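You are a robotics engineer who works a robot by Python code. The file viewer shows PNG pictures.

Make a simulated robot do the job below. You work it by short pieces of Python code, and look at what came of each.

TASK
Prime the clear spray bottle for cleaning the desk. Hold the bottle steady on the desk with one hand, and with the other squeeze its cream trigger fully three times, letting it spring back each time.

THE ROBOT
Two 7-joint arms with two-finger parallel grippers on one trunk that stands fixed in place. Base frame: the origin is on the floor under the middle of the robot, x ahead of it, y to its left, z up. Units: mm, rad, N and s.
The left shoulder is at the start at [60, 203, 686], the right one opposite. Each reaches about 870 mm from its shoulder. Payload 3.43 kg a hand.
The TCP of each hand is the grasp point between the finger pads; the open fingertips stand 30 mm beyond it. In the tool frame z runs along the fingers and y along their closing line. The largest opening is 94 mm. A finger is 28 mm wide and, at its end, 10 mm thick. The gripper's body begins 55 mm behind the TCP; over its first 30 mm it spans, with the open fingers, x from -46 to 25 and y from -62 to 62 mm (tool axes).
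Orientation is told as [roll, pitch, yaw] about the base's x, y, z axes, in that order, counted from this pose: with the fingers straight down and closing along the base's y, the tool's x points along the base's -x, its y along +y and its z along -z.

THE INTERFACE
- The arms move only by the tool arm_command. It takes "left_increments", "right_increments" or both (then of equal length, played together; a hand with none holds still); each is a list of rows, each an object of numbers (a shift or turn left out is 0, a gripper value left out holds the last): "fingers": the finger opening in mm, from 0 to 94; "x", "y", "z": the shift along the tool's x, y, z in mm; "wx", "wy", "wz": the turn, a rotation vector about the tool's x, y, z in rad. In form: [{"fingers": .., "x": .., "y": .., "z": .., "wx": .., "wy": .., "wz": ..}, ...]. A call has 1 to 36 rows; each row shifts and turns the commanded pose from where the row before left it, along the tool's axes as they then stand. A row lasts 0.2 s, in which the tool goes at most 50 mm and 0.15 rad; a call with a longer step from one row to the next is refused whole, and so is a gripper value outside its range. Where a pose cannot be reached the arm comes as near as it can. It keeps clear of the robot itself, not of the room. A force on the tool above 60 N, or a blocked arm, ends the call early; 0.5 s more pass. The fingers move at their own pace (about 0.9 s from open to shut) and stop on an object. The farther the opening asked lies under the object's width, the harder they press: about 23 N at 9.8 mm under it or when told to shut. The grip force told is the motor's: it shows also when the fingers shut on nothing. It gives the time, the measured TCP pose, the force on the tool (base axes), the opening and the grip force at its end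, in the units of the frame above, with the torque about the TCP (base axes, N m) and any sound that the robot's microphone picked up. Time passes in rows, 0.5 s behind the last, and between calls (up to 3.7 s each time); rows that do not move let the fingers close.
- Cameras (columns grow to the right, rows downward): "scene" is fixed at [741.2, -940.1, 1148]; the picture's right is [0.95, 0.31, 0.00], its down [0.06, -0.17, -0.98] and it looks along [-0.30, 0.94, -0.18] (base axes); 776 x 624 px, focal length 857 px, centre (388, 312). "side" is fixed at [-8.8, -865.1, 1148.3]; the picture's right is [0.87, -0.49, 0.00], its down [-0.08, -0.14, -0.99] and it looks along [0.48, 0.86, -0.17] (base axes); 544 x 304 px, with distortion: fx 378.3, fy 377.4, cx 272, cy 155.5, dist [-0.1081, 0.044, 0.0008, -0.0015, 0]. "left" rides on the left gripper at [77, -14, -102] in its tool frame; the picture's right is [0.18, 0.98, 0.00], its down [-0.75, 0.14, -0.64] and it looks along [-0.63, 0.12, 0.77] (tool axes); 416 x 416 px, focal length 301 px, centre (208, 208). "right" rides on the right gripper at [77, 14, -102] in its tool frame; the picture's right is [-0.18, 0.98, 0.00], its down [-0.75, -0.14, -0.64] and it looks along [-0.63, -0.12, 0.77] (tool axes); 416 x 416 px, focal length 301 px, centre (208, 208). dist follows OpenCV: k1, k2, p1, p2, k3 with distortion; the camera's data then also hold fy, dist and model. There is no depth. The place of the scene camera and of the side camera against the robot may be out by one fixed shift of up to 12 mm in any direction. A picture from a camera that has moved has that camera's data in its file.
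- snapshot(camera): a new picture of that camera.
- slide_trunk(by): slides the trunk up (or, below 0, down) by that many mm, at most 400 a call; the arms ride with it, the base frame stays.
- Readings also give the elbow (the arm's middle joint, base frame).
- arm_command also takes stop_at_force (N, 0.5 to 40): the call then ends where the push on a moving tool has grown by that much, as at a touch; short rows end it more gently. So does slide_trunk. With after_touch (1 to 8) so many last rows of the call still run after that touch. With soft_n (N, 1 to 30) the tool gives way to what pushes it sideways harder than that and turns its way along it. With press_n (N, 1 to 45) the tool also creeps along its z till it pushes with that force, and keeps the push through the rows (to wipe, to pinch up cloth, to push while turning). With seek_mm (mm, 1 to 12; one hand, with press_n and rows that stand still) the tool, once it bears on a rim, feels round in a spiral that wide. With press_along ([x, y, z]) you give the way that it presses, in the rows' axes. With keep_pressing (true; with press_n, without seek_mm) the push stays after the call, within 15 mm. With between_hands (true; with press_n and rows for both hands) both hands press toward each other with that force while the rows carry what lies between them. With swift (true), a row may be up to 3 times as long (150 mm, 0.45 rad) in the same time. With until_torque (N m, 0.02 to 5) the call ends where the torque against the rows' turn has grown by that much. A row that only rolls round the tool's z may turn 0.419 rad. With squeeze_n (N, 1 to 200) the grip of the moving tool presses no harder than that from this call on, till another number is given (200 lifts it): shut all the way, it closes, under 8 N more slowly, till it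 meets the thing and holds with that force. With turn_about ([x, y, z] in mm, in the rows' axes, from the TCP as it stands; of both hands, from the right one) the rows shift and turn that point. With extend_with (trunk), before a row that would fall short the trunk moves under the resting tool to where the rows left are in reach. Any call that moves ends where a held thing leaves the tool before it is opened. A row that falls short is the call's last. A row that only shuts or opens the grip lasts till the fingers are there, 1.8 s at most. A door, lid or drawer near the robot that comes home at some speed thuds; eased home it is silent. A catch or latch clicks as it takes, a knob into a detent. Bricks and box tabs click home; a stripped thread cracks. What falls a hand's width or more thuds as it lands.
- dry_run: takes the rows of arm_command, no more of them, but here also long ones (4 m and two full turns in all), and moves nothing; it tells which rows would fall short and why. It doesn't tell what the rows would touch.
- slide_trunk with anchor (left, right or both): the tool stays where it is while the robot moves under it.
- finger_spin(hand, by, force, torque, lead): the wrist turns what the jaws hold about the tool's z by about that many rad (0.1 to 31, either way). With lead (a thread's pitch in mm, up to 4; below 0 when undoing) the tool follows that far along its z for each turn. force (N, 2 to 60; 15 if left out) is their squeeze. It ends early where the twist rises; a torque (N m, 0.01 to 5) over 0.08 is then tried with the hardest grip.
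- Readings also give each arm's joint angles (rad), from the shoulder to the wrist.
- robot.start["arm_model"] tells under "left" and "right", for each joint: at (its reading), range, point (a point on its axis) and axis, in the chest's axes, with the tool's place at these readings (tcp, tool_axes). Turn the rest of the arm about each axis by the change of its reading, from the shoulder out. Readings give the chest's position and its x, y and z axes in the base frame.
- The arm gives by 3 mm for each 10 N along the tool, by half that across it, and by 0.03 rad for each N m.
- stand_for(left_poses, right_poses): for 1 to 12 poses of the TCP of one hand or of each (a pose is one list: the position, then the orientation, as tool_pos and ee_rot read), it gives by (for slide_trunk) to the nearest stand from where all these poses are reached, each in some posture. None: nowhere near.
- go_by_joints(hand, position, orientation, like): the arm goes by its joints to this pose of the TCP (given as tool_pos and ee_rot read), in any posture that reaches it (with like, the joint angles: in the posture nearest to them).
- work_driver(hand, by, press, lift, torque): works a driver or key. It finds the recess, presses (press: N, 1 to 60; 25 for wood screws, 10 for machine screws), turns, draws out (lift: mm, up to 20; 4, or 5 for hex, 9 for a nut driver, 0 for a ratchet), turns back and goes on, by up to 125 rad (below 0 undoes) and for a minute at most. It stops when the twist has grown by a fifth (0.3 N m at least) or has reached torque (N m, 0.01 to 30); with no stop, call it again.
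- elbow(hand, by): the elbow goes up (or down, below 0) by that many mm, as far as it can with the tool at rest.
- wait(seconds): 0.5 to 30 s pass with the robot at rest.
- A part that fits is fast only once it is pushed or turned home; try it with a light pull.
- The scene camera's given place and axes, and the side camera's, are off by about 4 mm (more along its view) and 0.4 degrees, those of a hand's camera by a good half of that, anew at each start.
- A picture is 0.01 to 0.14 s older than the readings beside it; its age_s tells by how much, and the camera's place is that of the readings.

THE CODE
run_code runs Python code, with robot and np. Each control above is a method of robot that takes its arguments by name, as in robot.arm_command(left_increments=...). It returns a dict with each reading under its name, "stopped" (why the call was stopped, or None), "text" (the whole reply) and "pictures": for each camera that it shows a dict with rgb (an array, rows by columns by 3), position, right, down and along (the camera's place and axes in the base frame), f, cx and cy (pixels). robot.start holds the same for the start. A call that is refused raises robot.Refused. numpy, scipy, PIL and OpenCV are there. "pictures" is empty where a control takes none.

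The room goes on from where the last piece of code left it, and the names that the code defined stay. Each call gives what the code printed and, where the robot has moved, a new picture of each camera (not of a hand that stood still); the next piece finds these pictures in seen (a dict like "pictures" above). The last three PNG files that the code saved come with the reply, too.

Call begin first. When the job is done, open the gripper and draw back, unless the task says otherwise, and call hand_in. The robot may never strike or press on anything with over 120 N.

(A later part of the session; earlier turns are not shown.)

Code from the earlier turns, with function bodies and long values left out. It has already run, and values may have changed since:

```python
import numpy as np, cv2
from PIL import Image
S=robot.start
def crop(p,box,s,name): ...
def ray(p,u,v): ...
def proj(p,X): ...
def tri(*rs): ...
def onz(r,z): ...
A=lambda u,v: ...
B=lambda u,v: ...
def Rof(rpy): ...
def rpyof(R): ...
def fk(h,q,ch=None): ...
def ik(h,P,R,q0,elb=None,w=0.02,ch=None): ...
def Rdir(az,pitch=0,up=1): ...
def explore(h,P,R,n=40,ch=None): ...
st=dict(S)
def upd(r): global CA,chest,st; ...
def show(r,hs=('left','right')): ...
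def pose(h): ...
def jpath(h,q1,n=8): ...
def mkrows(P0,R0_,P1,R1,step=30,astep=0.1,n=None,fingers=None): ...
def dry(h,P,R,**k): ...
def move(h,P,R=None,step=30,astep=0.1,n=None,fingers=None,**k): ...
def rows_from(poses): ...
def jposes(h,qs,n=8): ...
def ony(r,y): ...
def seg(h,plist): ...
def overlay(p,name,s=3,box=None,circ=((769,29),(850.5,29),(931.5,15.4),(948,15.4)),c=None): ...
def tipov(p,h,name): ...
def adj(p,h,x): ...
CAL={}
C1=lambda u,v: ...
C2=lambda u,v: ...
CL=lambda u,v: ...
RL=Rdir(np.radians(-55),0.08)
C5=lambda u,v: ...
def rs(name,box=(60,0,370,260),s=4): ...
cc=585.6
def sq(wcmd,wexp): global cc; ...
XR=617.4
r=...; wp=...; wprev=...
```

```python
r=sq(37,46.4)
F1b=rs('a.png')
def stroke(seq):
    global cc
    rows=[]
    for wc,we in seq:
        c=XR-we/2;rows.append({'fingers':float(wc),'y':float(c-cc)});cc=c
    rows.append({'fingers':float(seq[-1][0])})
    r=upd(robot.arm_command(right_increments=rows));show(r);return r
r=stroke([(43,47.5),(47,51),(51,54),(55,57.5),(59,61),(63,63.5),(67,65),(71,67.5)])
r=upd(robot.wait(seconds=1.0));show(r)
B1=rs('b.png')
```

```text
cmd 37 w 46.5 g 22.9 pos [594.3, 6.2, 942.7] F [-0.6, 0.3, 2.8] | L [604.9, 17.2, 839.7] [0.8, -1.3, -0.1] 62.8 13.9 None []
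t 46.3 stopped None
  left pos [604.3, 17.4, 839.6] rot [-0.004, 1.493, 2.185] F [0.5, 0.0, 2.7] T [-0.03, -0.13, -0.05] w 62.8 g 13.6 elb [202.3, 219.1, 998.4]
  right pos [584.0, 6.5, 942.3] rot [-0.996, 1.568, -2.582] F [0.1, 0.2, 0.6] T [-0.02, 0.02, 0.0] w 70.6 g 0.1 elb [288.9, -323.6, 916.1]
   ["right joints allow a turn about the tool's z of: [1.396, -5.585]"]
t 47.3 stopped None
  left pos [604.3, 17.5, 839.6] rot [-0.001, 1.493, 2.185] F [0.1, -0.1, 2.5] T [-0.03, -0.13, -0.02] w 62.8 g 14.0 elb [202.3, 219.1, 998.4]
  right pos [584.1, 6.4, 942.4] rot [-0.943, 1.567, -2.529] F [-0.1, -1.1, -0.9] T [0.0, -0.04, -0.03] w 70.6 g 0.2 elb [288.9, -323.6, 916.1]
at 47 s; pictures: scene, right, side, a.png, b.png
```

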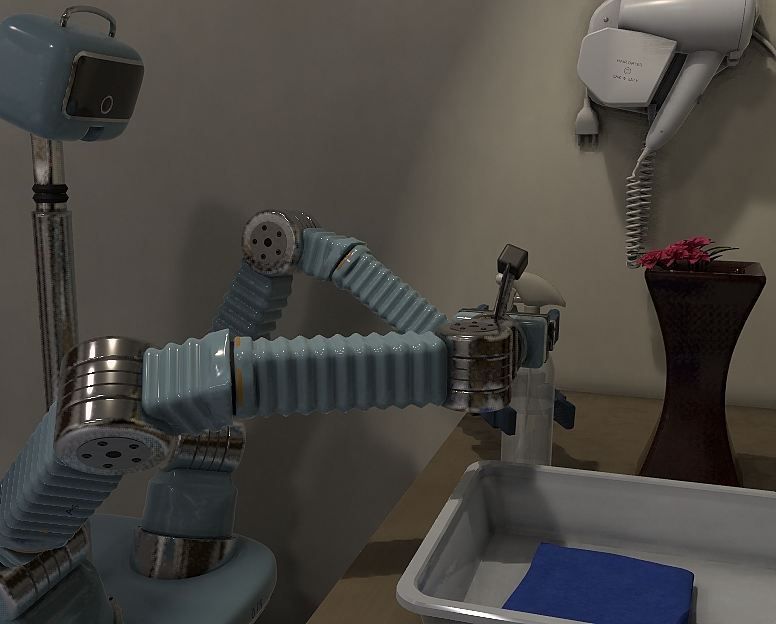

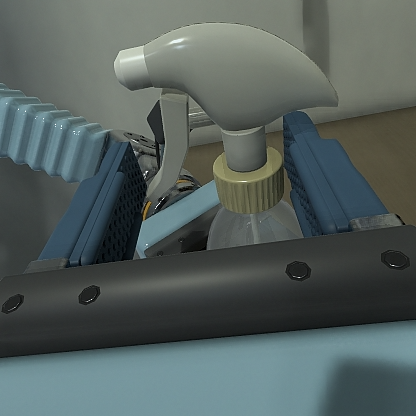

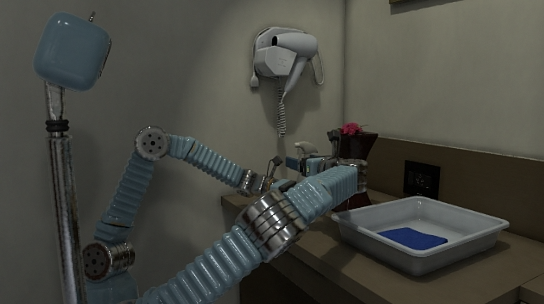

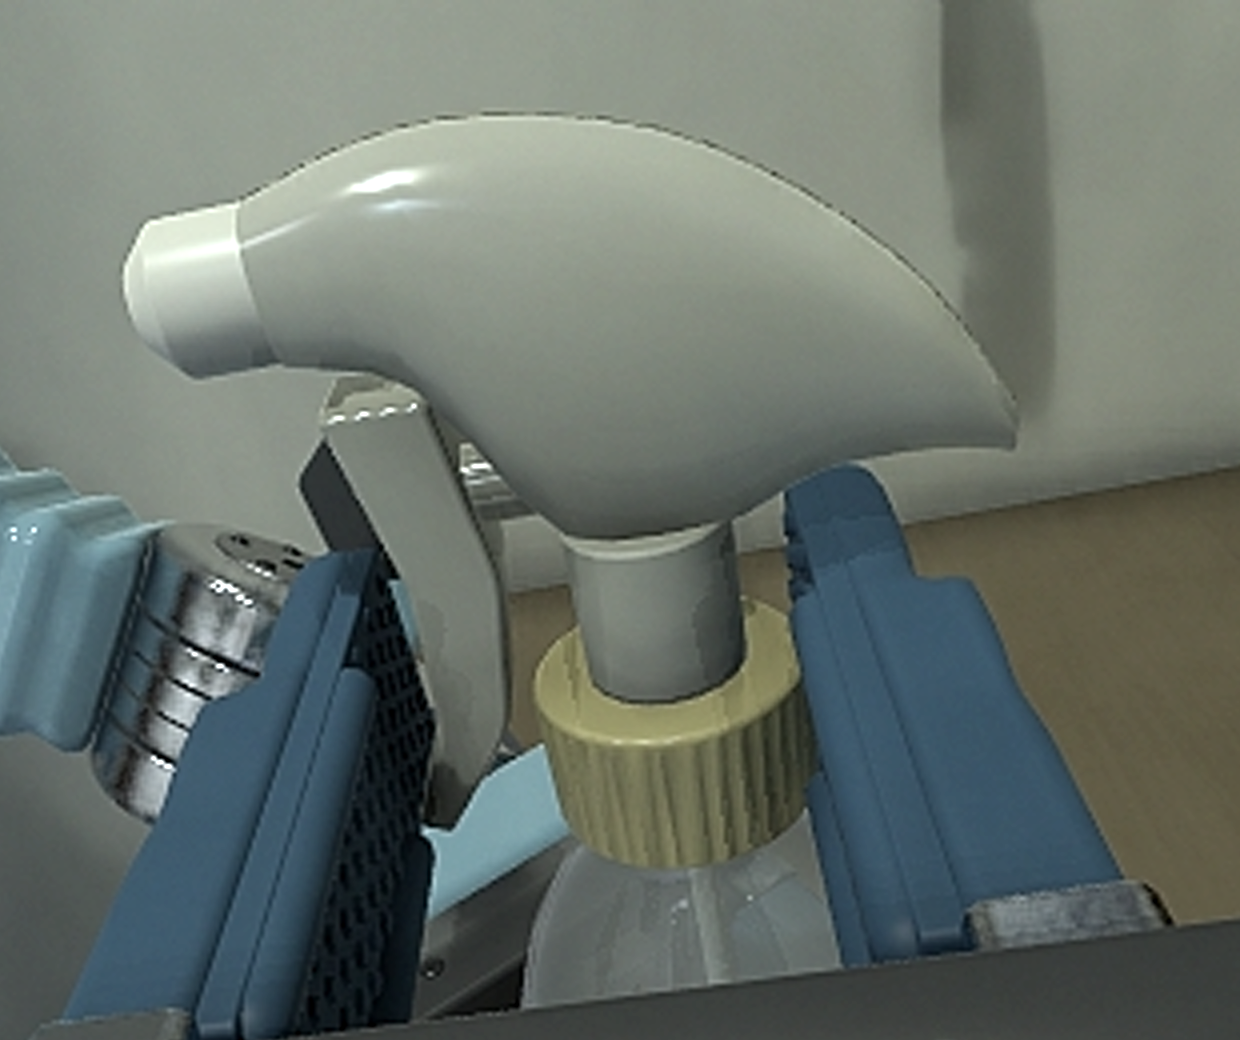

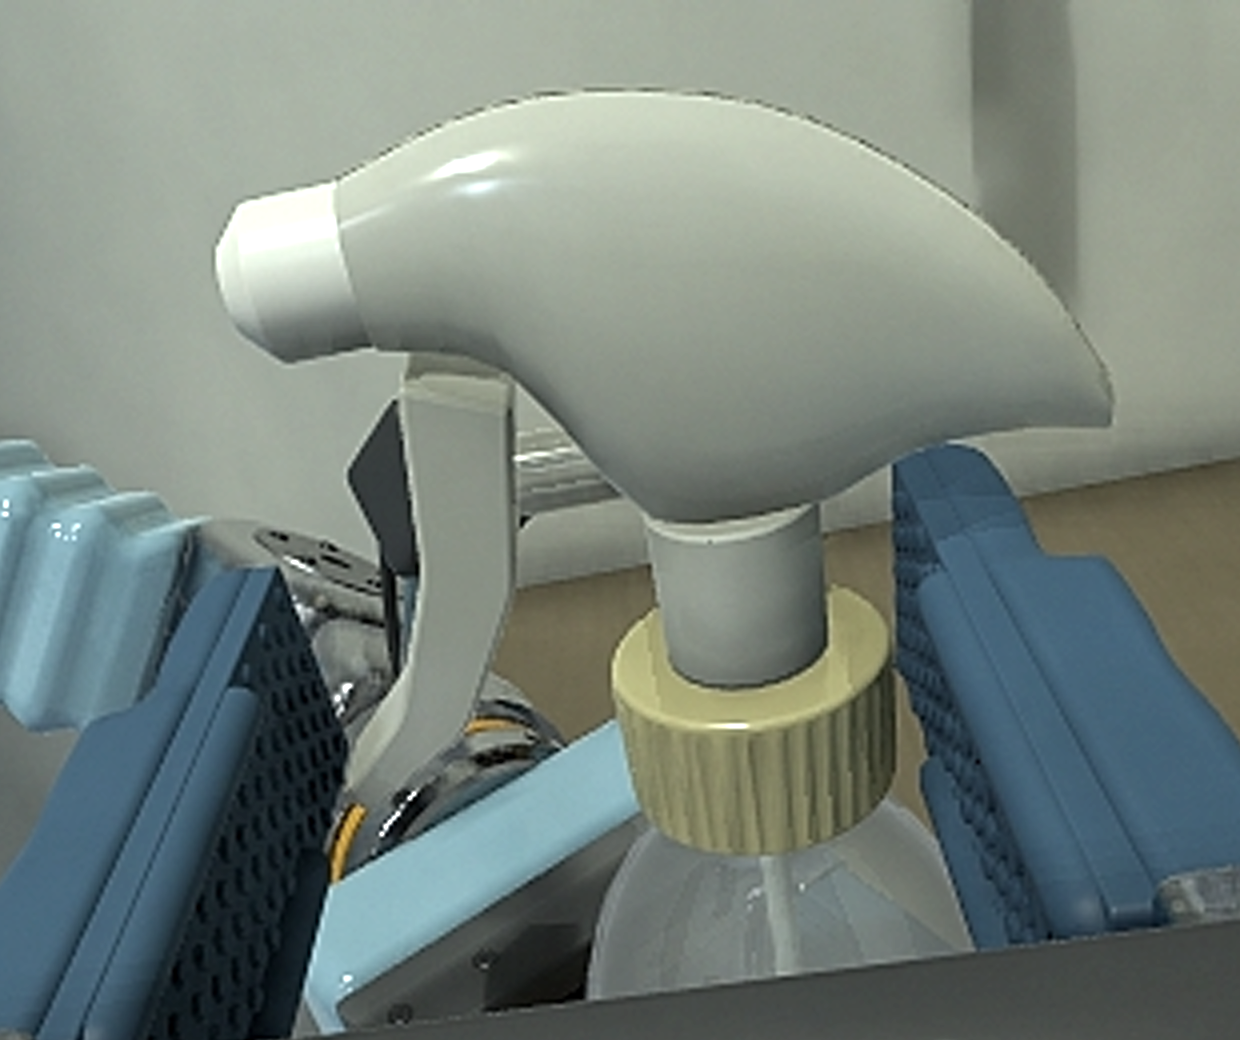

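```python
XR=617.3
def full():
    for wc,we in [(65,64.5),(60,61.9),(56,58.4),(52,54.9),(48,51),(44,47.9),(38.5,46.6)]:
        r=sq(wc,we)
        if r['stopped'] or np.linalg.norm(r['right_contact_force'])>9: return False
    return True
def release():
    for wc,we in [(46,49.5),(52,54),(58,59.5),(64,64),(71,67.5)]:
        r=sq(wc,we)
    r=upd(robot.wait(seconds=1.0));show(r)
if full():
    F2=rs('a.png');release();B2=rs('b.png')
```

```text
cmd 65 w 65.0 g 0.1 pos [585.1, 6.5, 943.1] F [-0.2, -0.2, 0.2] | L [604.3, 17.5, 839.6] [-0.9, -1.2, 2.9] 62.8 13.8 None []
cmd 60 w 62.2 g 5.0 pos [586.0, 6.3, 943.2] F [-0.3, 0.7, -0.3] | L [604.5, 17.5, 839.7] [1.1, 0.1, 3.6] 62.8 14.2 None []
cmd 56 w 58.7 g 5.7 pos [588.0, 7.5, 944.3] F [-0.4, -0.9, -1.1] | L [604.4, 16.8, 838.1] [0.4, 0.0, 3.3] 62.8 13.4 None []
cmd 52 w 54.8 g 6.8 pos [588.5, 7.7, 943.0] F [-0.3, 0.3, -0.4] | L [604.3, 16.8, 838.1] [1.2, -0.9, 2.2] 62.8 14.2 None ['heard: click']
cmd 48 w 50.7 g 7.2 pos [591.8, 6.1, 942.0] F [-0.6, 0.8, 0.5] | L [604.2, 16.8, 838.0] [0.0, -0.7, 2.6] 62.8 14.0 None []
cmd 44 w 47.8 g 8.0 pos [591.9, 5.6, 942.3] F [-0.4, 0.6, -0.3] | L [604.3, 16.7, 838.0] [-0.1, -0.2, 3.8] 62.8 13.6 None []
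cmd 38.5 w 46.6 g 20.0 pos [592.3, 7.1, 943.6] F [-1.4, -0.7, -0.9] | L [604.4, 16.9, 838.1] [-0.1, -0.4, 2.3] 62.8 13.7 None []
cmd 46 w 46.6 g 19.7 pos [591.7, 6.9, 942.3] F [1.5, 0.4, -0.1] | L [604.1, 16.8, 838.0] [-0.8, -0.2, 2.7] 62.8 13.9 None []
cmd 52 w 54.8 g 5.7 pos [588.6, 7.0, 945.7] F [-2.1, -0.4, 2.6] | L [604.3, 17.0, 838.0] [0.6, 0.3, 2.4] 62.8 13.9 None []
cmd 58 w 60.1 g 5.2 pos [586.5, 8.9, 945.3] F [-1.3, -0.5, 2.2] | L [604.2, 16.9, 838.0] [0.0, -0.7, 2.7] 62.8 14.2 None []
cmd 64 w 64.4 g 0.6 pos [585.8, 8.0, 944.7] F [-1.8, -0.3, 0.4] | L [604.4, 16.9, 838.0] [1.5, -0.6, 3.5] 62.8 13.9 None []
cmd 71 w 71.3 g 0.0 pos [583.9, 7.3, 943.9] F [-0.1, -0.3, -0.1] | L [604.1, 16.9, 837.9] [-1.2, 0.3, 1.3] 62.8 13.7 None []
t 56.6 stopped None
  left pos [604.1, 16.9, 837.9] rot [-0.003, 1.488, 2.183] F [-1.1, 1.1, 1.3] T [0.05, -0.06, 0.01] w 62.8 g 14.3 elb [202.3, 219.1, 998.4]
  right pos [583.8, 7.3, 943.9] rot [-1.03, 1.565, -2.613] F [-0.3, 0.9, -0.2] T [-0.02, 0.02, -0.03] w 71.3 g 0.0 elb [288.5, -322.6, 912.2]
at 57 s; pictures: scene, right, side, a.png, b.png
```

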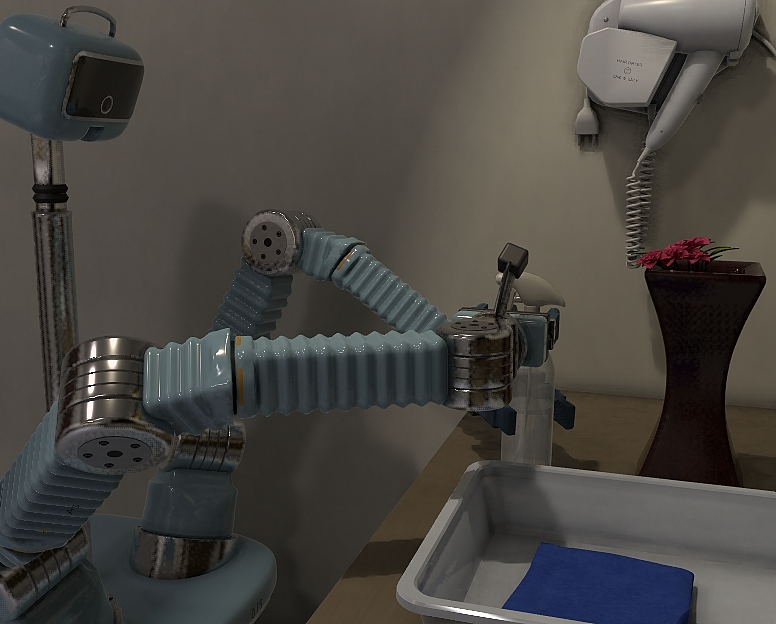

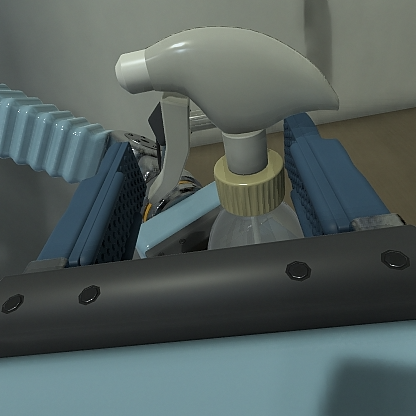

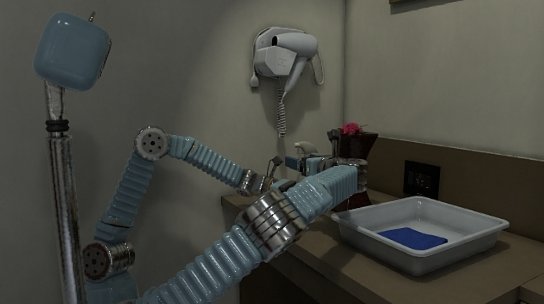

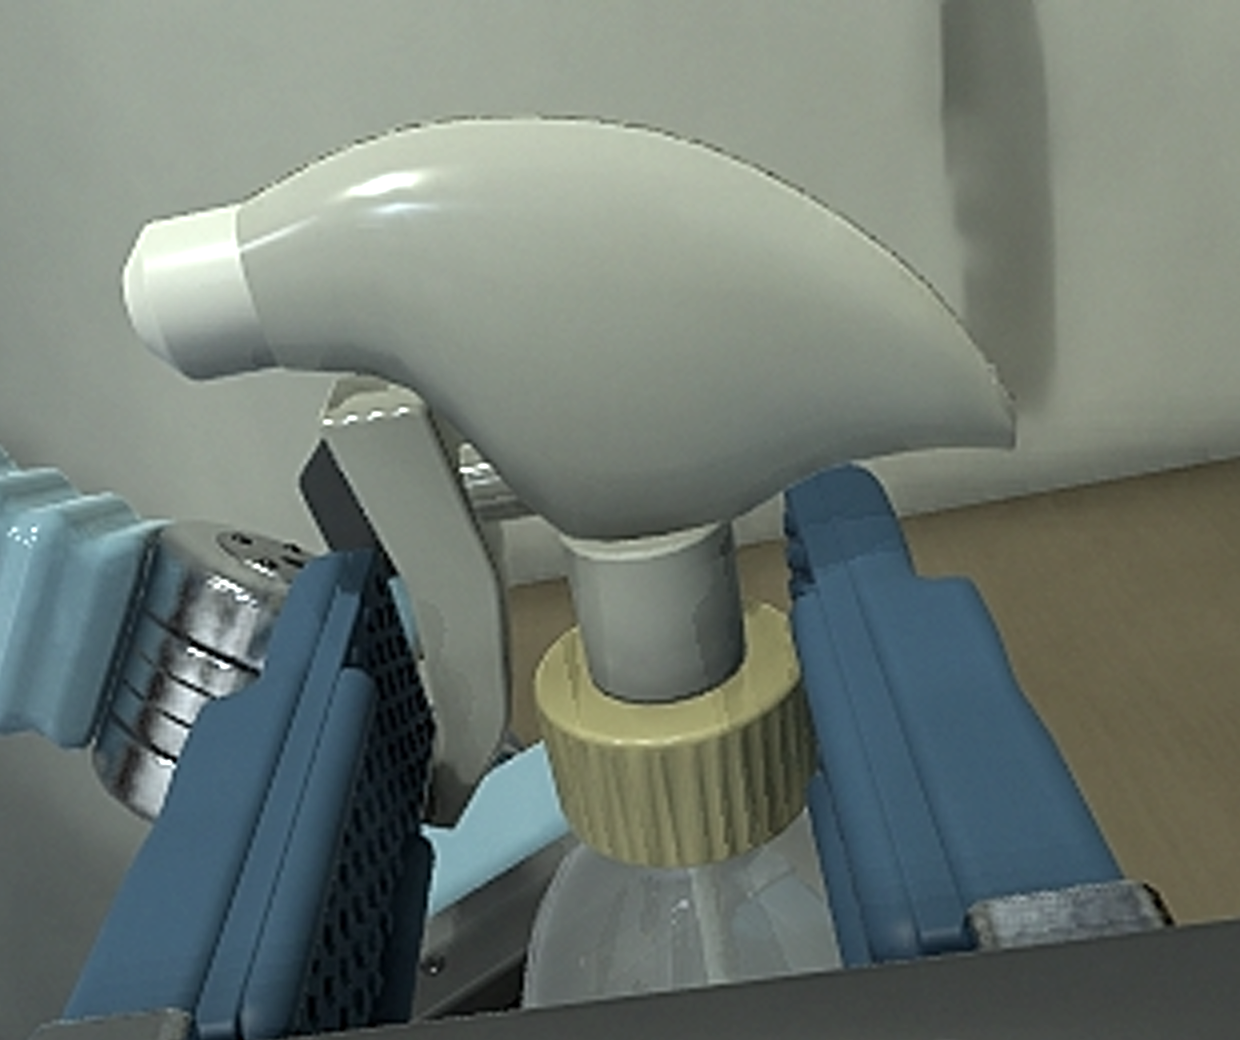

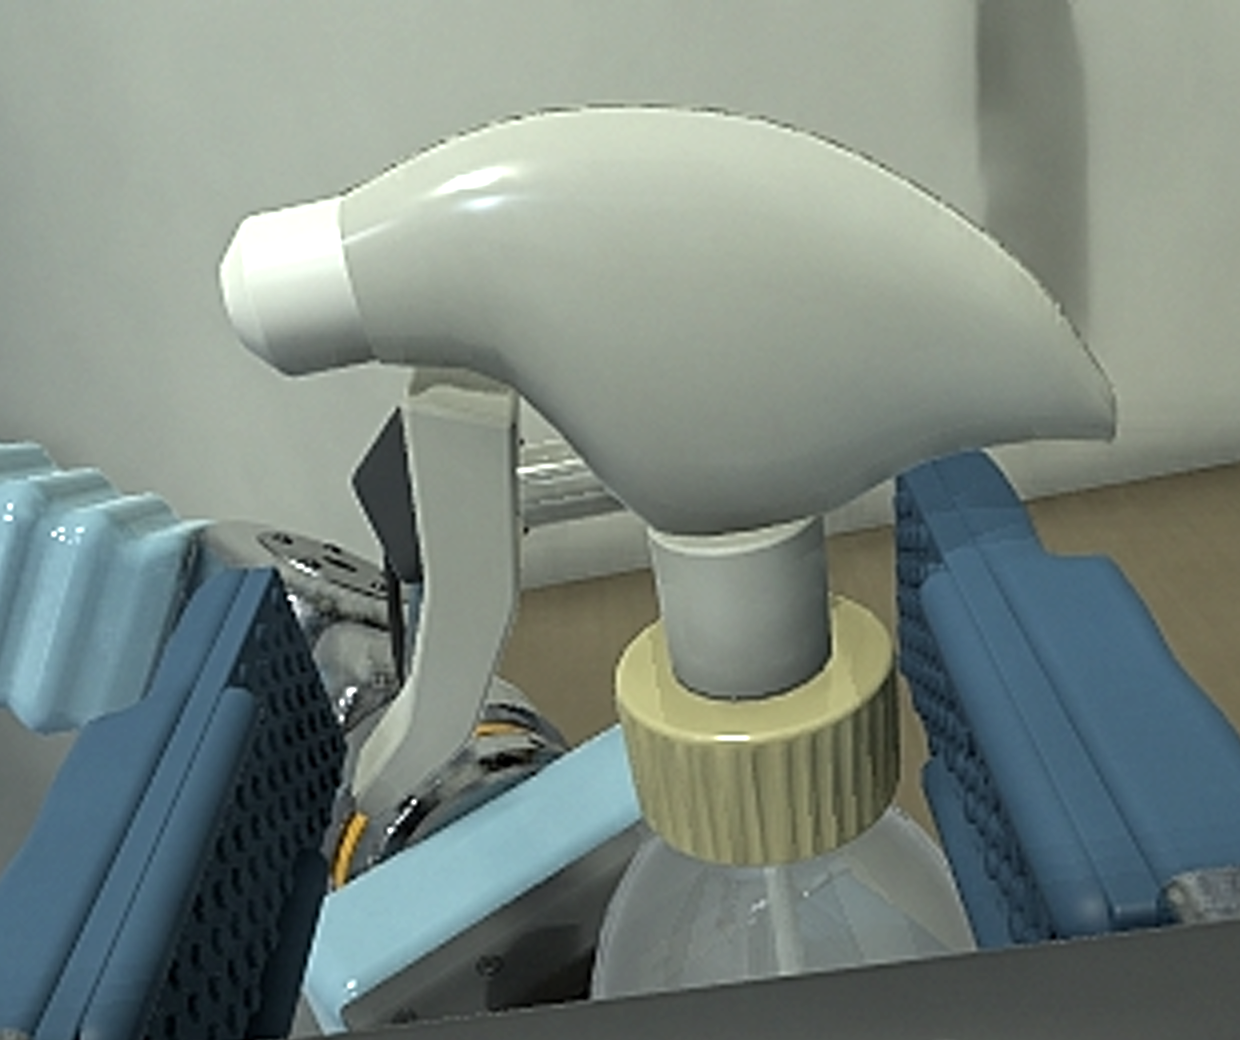

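```python
r=upd(robot.arm_command(right_increments=[{'x':-1.8},{'x':0}]));show(r,('right',))
cc=st['right_tool_pos'][0]
if full():
    F3=rs('a.png');release();B3=rs('b.png')
```

```text
t 57.2 stopped None
  right pos [583.9, 9.4, 941.5] rot [-1.086, 1.565, -2.669] F [-0.4, -1.4, 0.1] T [-0.01, 0.0, 0.01] w 71.3 g 0.0 elb [287.7, -324.8, 913.5]
   ["right joints allow a turn about the tool's z of: [1.396, -5.585]"]
cmd 65 w 65.2 g 0.5 pos [585.4, 8.1, 942.5] F [0.5, 0.5, -0.6] | L [604.2, 16.9, 838.0] [0.8, 0.1, 2.0] 62.8 14.0 None []
cmd 60 w 62.5 g 5.1 pos [585.7, 8.4, 941.1] F [-1.7, 0.2, -0.4] | L [604.5, 16.8, 838.0] [1.7, -0.1, 3.6] 62.8 13.5 None []
cmd 56 w 58.9 g 5.8 pos [588.0, 7.9, 942.0] F [-0.6, 0.6, -0.2] | L [604.5, 16.6, 838.0] [1.2, -1.5, 2.2] 62.8 14.1 None []
cmd 52 w 54.8 g 6.2 pos [589.9, 8.3, 942.6] F [-0.6, 0.6, -0.1] | L [604.4, 16.6, 838.0] [0.7, -0.6, 2.1] 62.8 14.2 None ['heard: click']
cmd 48 w 51.2 g 6.0 pos [591.2, 7.2, 941.7] F [-0.6, 0.5, 0.2] | L [604.4, 16.4, 838.0] [-0.1, -1.5, 3.6] 62.8 13.8 None []
cmd 44 w 47.4 g 8.0 pos [594.3, 7.9, 941.7] F [-0.8, 0.3, 0.2] | L [604.3, 16.5, 838.0] [0.3, -1.4, 3.1] 62.8 13.9 None []
cmd 38.5 w 46.7 g 20.2 pos [595.1, 7.2, 941.5] F [-2.9, 0.7, -0.5] | L [604.9, 16.6, 838.0] [1.5, -1.0, 2.7] 62.8 13.8 None []
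cmd 46 w 46.7 g 20.6 pos [592.3, 8.0, 942.9] F [-0.2, 0.5, -1.4] | L [604.4, 16.7, 838.2] [0.6, -0.8, 4.0] 62.8 14.1 None []
cmd 52 w 54.1 g 4.7 pos [590.5, 7.1, 943.5] F [-2.0, 1.2, 5.8] | L [604.0, 16.6, 838.0] [0.7, -1.7, 2.2] 62.8 13.5 None []
cmd 58 w 60.2 g 3.3 pos [587.6, 8.5, 942.8] F [-2.2, -0.3, 2.4] | L [604.4, 16.7, 838.0] [0.8, -0.3, 3.7] 62.8 13.5 None []
cmd 64 w 64.4 g 1.3 pos [586.0, 6.8, 941.0] F [-3.7, -1.0, 0.7] | L [604.6, 16.7, 838.1] [1.4, 0.2, 2.0] 62.8 13.6 None []
cmd 71 w 70.7 g 0.1 pos [582.1, 7.6, 941.9] F [-0.5, 0.6, 0.1] | L [604.1, 16.7, 838.0] [-1.0, -0.1, 2.0] 62.8 13.4 None []
t 67.2 stopped None
  left pos [604.1, 16.7, 838.0] rot [0.019, 1.491, 2.207] F [-1.0, -1.6, 1.7] T [-0.03, -0.02, 0.02] w 62.8 g 13.8 elb [202.3, 219.1, 998.4]
  right pos [582.2, 7.6, 941.7] rot [-1.428, 1.566, -3.013] F [0.7, 0.2, 0.2] T [-0.01, 0.02, -0.02] w 70.7 g 0.1 elb [290.9, -326.0, 913.5]
at 67 s; pictures: scene, right, side, a.png, b.png
```

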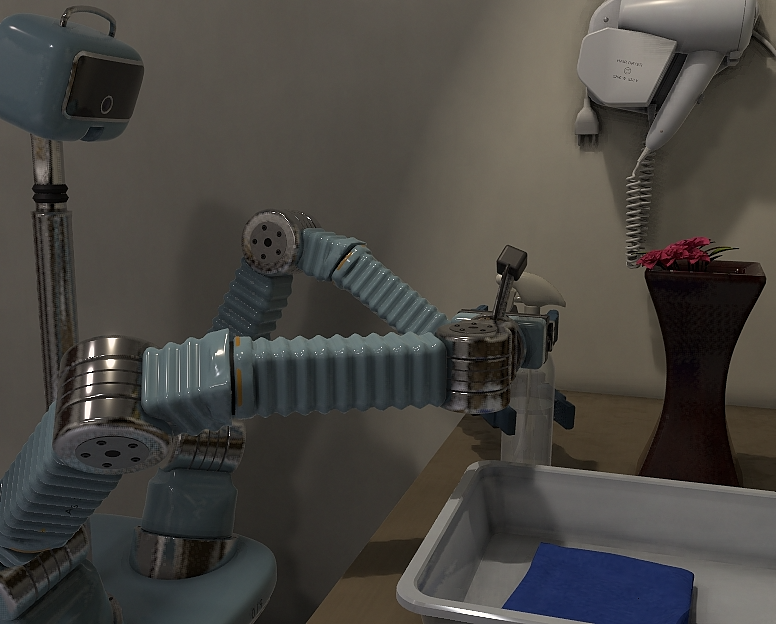

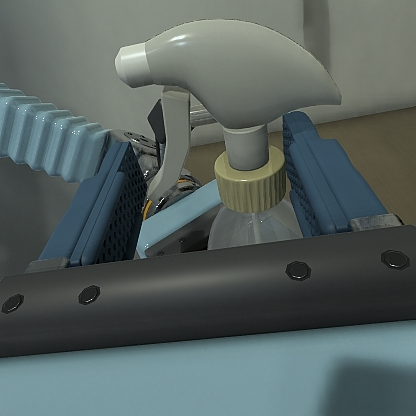

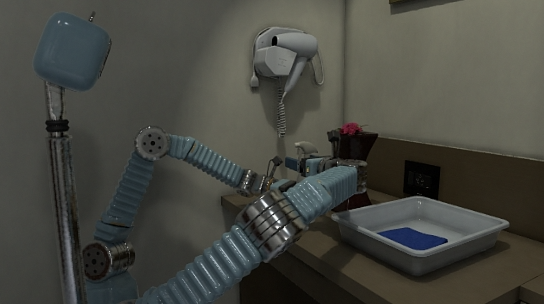

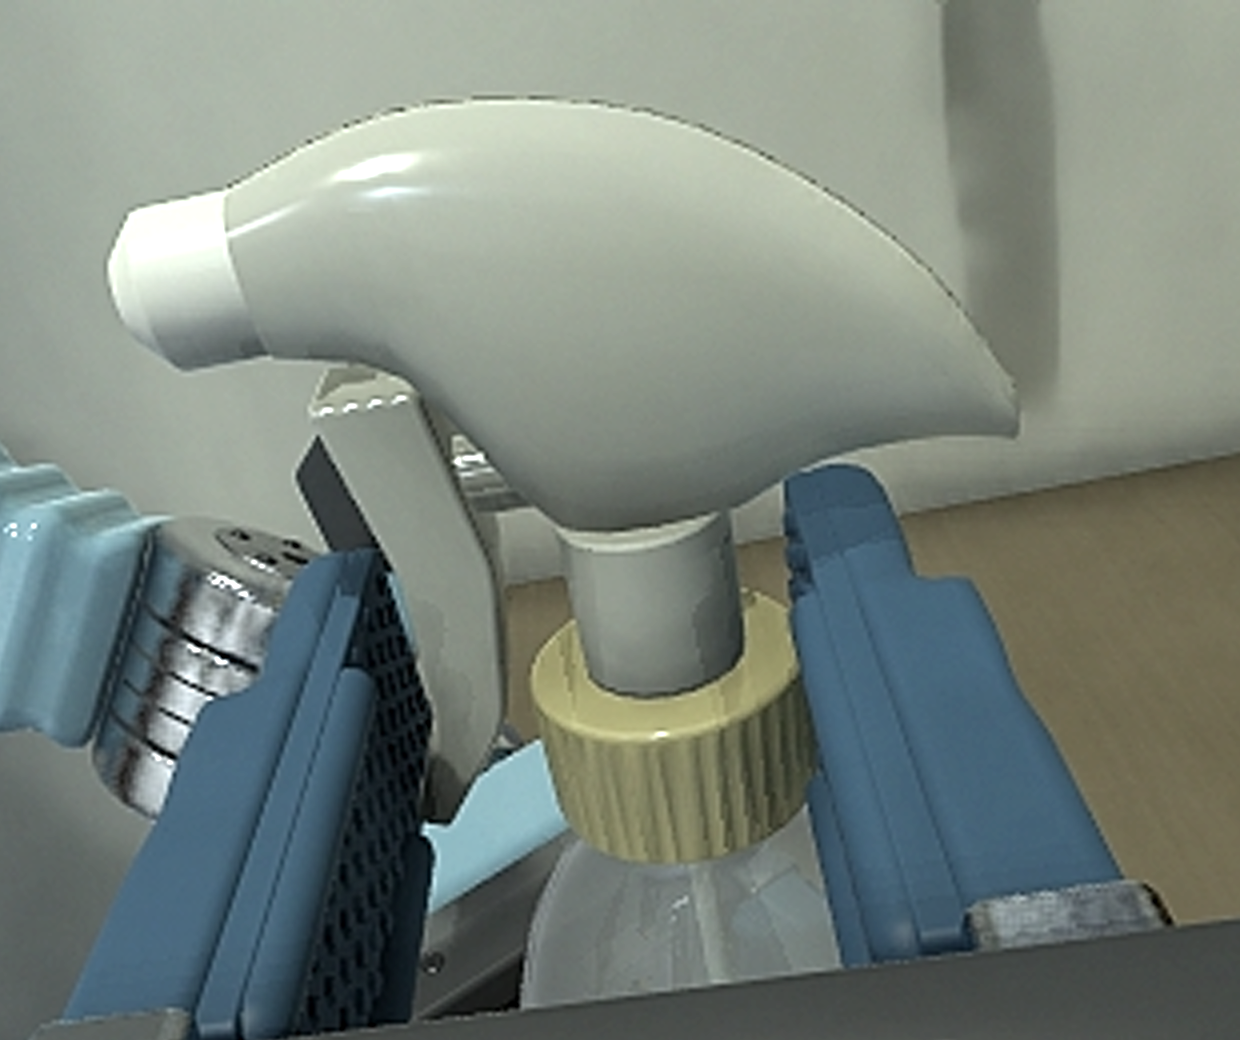

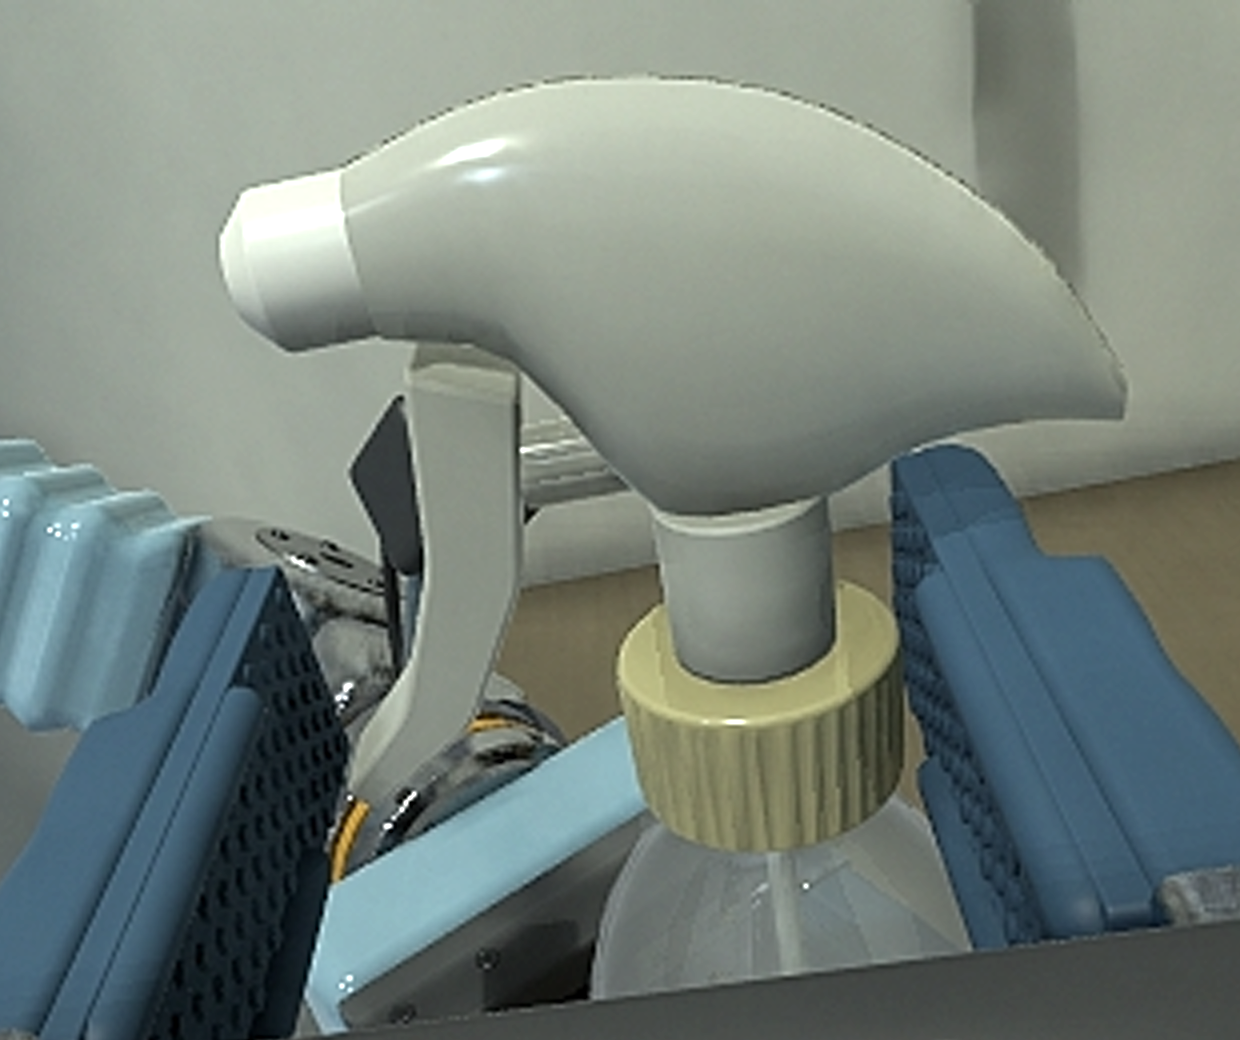

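```python
r=upd(robot.arm_command(right_increments=[{'fingers':80,'y':1.0},{'fingers':94,'y':1.0},{'fingers':94}]));show(r,('right',))
r=move('right',[584,-50,942],step=10,stop_at_force=3)
if r['stopped'] is None:
    r=move('right',[575,-125,985],step=20)
    r=upd(robot.arm_command(left_increments=[{'fingers':w} for w in (62,66,72,82,94,94)]));show(r)
```

```text
t 68.0 stopped None
  right pos [586.2, 7.2, 941.5] rot [-1.548, 1.567, -3.135] F [0.3, -0.2, 0.0] T [0.02, -0.01, -0.02] w 93.5 g 0.0 elb [286.1, -321.7, 914.3]
   ["right joints allow a turn about the tool's z of: [1.396, -5.585]"]
t 70.7 stopped None
  right pos [583.6, -49.5, 942.0] rot [-1.58, 1.568, 3.114] F [0.4, -0.1, 0.1] T [-0.03, -0.06, 0.02] w 93.5 g 0.1 elb [274.6, -345.8, 914.1]
   ["right joints allow a turn about the tool's z of: [1.396, -5.585]"]
t 72.2 stopped None
  right pos [575.1, -124.4, 986.0] rot [-1.438, 1.565, -3.024] F [-0.5, -0.2, -0.2] T [-0.01, 0.02, -0.02] w 93.5 g 0.0 elb [259.3, -357.7, 921.4]
   ["right joints allow a turn about the tool's z of: [1.396, -5.411]"]
t 73.7 stopped None
  left pos [604.0, 16.3, 838.2] rot [0.049, 1.491, 2.239] F [0.1, 0.5, -0.5] T [0.0, -0.02, 0.0] w 93.9 g 0.1 elb [202.3, 219.1, 998.4]
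  right pos [575.2, -124.2, 985.9] rot [-1.568, 1.564, 3.126] F [-0.2, 0.5, -1.1] T [0.0, 0.01, 0.0] w 93.5 g 0.0 elb [259.3, -357.7, 921.4]
   ["left joints allow a turn about the tool's z of: [4.712, -2.094]"]
at 74 s; pictures: scene, right, left, side
```

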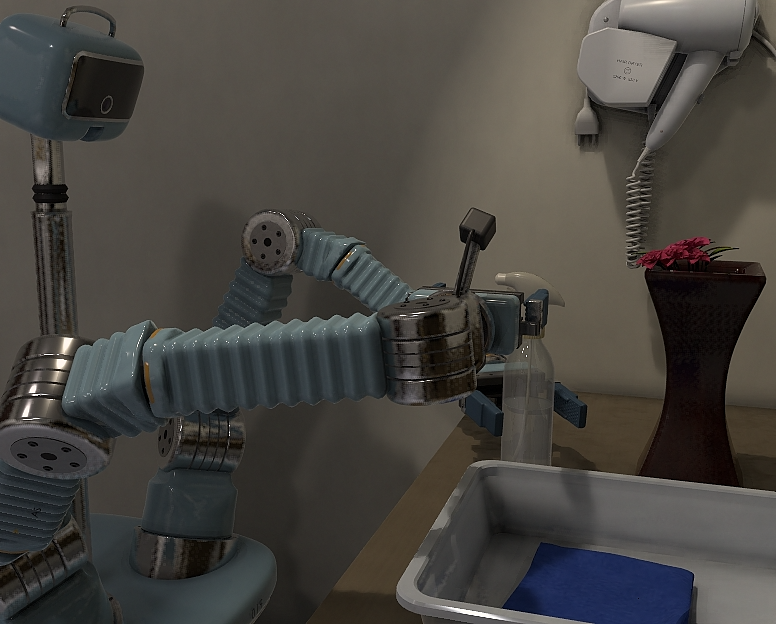

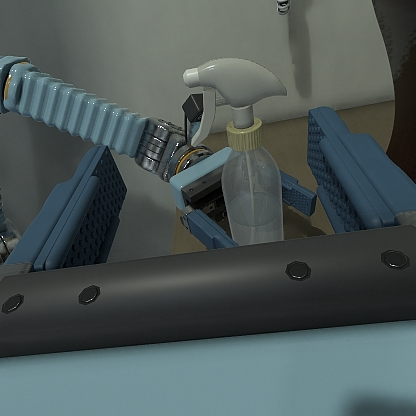

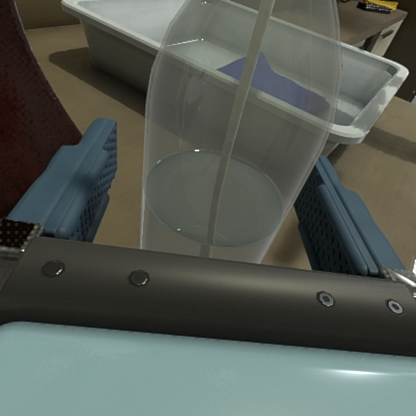

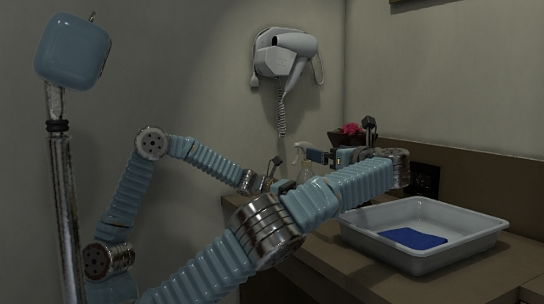

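```python
P,R=pose('left')
r=move('left',P-R[:,2]*85,step=12,stop_at_force=3)
if r['stopped'] is None and st['left_elbow'][1]<285:
    r=move('left',[530,100,865],step=15)
    if st['left_elbow'][1]<292:
        r=move('left',[490,100,890],step=15)
seg('right',[(np.array([510,-160,1000.]),Rdir(np.radians(80)))])
r=upd(robot.wait(seconds=1.0));show(r)
E=robot.snapshot(camera='scene')['pictures']['scene']
a=np.hstack([S['pictures']['scene']['rgb'][230:624,440:776],E['rgb'][230:624,440:776]])
Image.fromarray(cv2.resize(a,None,fx=2,fy=2,interpolation=cv2.INTER_CUBIC)).save('a.png')
```

```text
t 77.4 stopped None
  left pos [555.9, 87.2, 845.4] rot [0.058, 1.49, 2.247] F [-0.3, 1.0, 1.0] T [-0.02, -0.03, 0.01] w 93.9 g 0.0 elb [151.9, 272.3, 1010.3]
   ["left joints allow a turn about the tool's z of: [3.84, -2.094]"]
t 78.4 stopped None
  left pos [530.4, 98.5, 864.4] rot [0.046, 1.491, 2.239] F [0.3, 0.2, 0.4] T [-0.01, 0.0, 0.04] w 93.9 g 0.1 elb [119.2, 302.0, 1012.0]
   ["left joints allow a turn about the tool's z of: [3.84, -1.92]"]
t 79.2 stopped None
  right pos [509.5, -162.9, 999.5] rot [-3.122, 1.569, 1.415] F [0.1, -0.3, 0.1] T [-0.01, -0.01, 0.03] w 93.5 g 0.0 elb [152.1, -367.6, 973.6]
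   ["right joints allow a turn about the tool's z of: [1.396, -5.76]"]
   q [0.789, 0.239, 0.853, 1.45, 1.049, 1.328, 1.552]
t 80.2 stopped None
  left pos [530.2, 98.0, 864.4] rot [0.05, 1.489, 2.238] F [1.6, 0.3, -0.1] T [0.02, -0.01, 0.0] w 93.9 g 0.1 elb [119.8, 298.5, 1011.6]
  right pos [509.3, -163.0, 999.6] rot [2.719, 1.569, 0.977] F [0.3, 0.6, 0.1] T [0.03, 0.02, -0.03] w 93.5 g 0.0 elb [153.0, -364.2, 972.0]
at 80 s; pictures: scene, right, left, side, a.png
```

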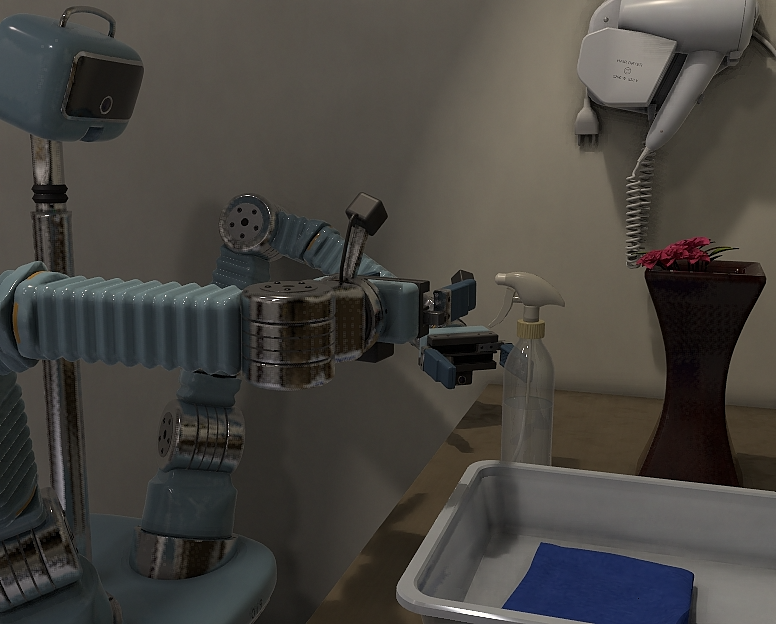

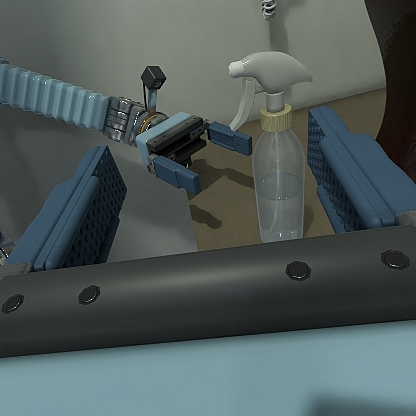

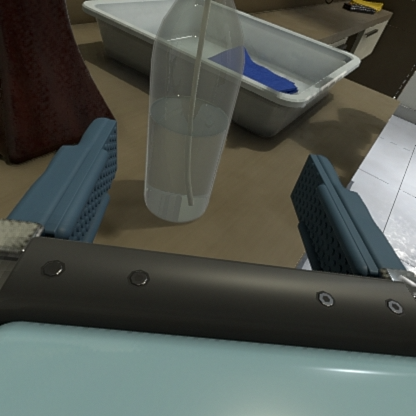

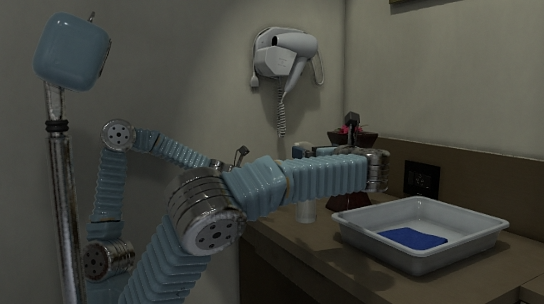

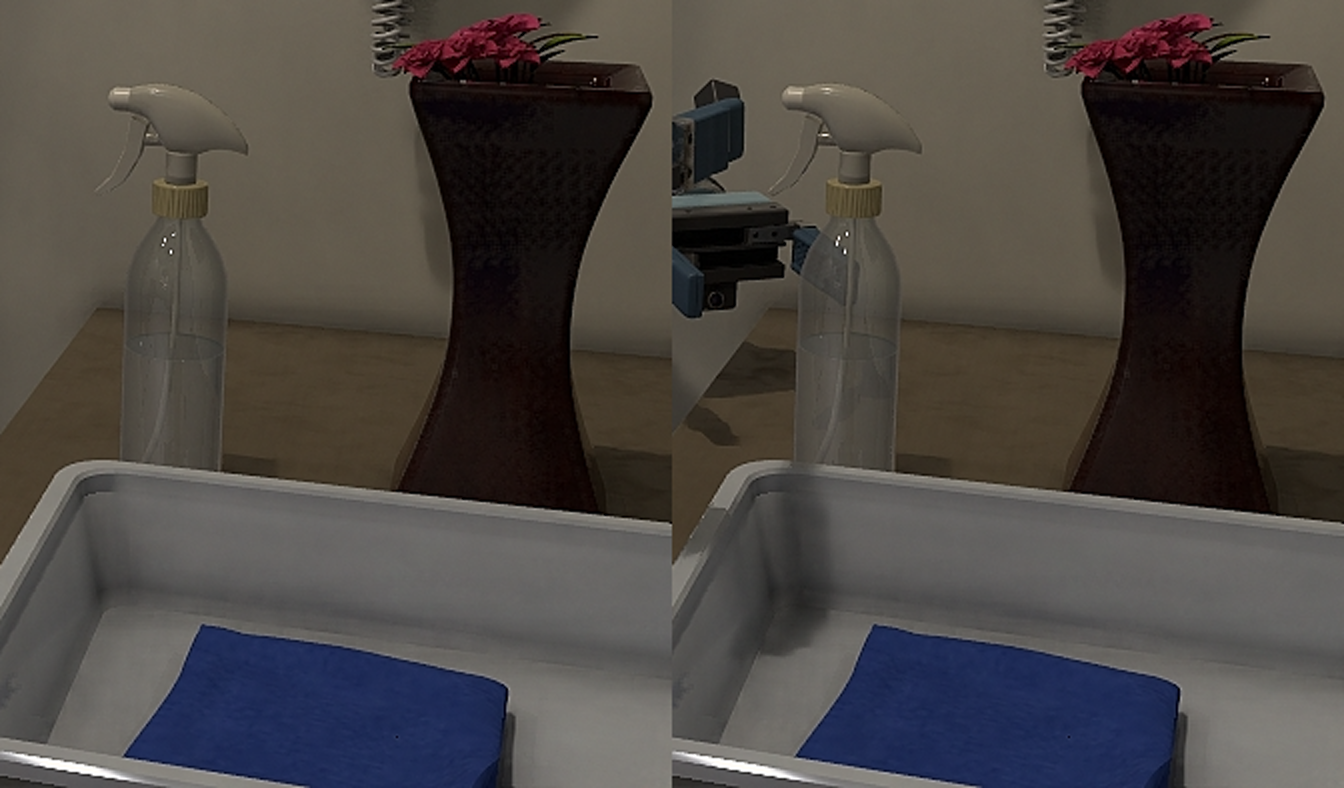

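```python
r=upd(robot.elbow(hand='left',by=14));show(r,('left',))
for P in ([505,92,880],[480,88,895],[455,85,910]):
    if st['left_elbow'][1]>296: 
        r=upd(robot.elbow(hand='left',by=12));show(r,('left',))
        if st['left_elbow'][1]>296: break
    if not seg('left',[(np.array(P,float),RL)]): break
```

```text
t 81.4 stopped None
  left pos [529.0, 97.3, 864.5] rot [0.042, 1.491, 2.228] F [-0.9, 0.2, 0.1] T [-0.02, 0.0, 0.03] w 93.9 g 0.0 elb [119.7, 249.4, 1021.0]
t 82.5 stopped stopped in row 1 (left hand): the arm was blocked (forearm on something outside); the commanded pose is now the measured one
  left pos [506.8, 93.8, 880.5] rot [0.068, 1.49, 2.256] F [0.5, -0.6, 0.2] T [0.02, -0.01, 0.02] w 93.9 g 0.1 elb [99.8, 337.8, 1005.7]
   ["left joints allow a turn about the tool's z of: [6.283, -1.92]", 'the left forearm leant on something, up to 23 N', 'stops so far: 1', 'stopped in row 1 (left hand): the arm was blocked (forearm on something outside); the commanded pose is now the measured one']
   q [-1.569, -0.061, -1.47, 2.091, 1.534, 0.714, 0.986]
at 83 s; pictures: scene, left, side
```

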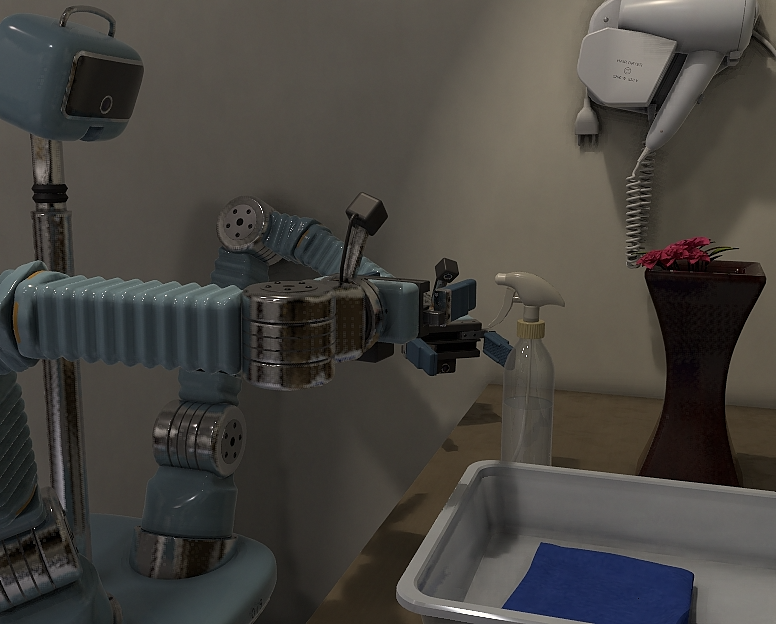

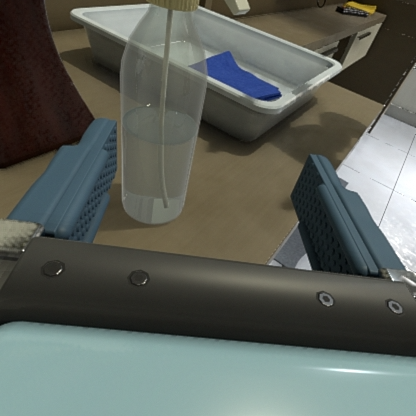

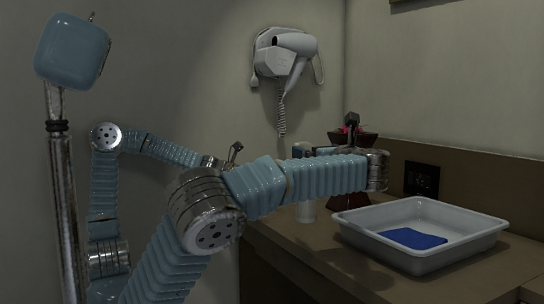

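```python
P,R=pose('left');q0=np.array(st['left_joint angles'])
for y in (335,310,290,270,250):
    q0,e,pts=ik('left',P,R,q0,elb=np.array([95,y,1015.]));print(q0,round(e,2),pts[3])
r=upd(robot.elbow(hand='left',by=16));show(r,('left',));print(r['left_joint angles'])
r=upd(robot.wait(seconds=1.0));show(r)
```

```text
[-1.52  -0.042 -1.438  2.095  1.545  0.736  0.982] 0.0 [  96.701  330.644 1004.8  ]
[ 1.356 -0.031  1.391  2.095  1.584  0.813  0.982] 0.0 [  95.384  309.241 1012.747]
[ 1.489 -0.09   1.484  2.095  1.615  0.877  0.984] 0.0 [  95.115  290.858 1018.225]
[ 1.533 -0.152  1.487  2.095  1.645  0.944  0.989] 0.0 [  95.64   271.578 1022.715]
[ 1.564 -0.215  1.476  2.095  1.675  1.011  0.996] 0.0 [  97.014  251.677 1026.055]
t 83.2 stopped None
  left pos [506.7, 93.4, 880.7] rot [0.065, 1.49, 2.253] F [0.4, -0.5, 0.3] T [0.03, 0.0, 0.0] w 93.9 g 0.1 elb [95.6, 332.1, 1004.1]
   ['stops so far: 1']
[-1.539, -0.047, -1.449, 2.089, 1.541, 0.728, 0.986]
t 84.2 stopped None
  left pos [506.7, 93.5, 880.6] rot [0.068, 1.49, 2.255] F [0.6, 0.2, 0.4] T [0.01, 0.0, 0.01] w 93.9 g 0.0 elb [98.7, 331.5, 1005.2]
  right pos [509.1, -163.1, 999.6] rot [2.667, 1.567, 0.921] F [-0.6, -0.5, 0.3] T [-0.01, 0.0, 0.0] w 93.5 g 0.0 elb [153.0, -364.2, 972.0]
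   ['stops so far: 1']
at 84 s; pictures: scene, side
```

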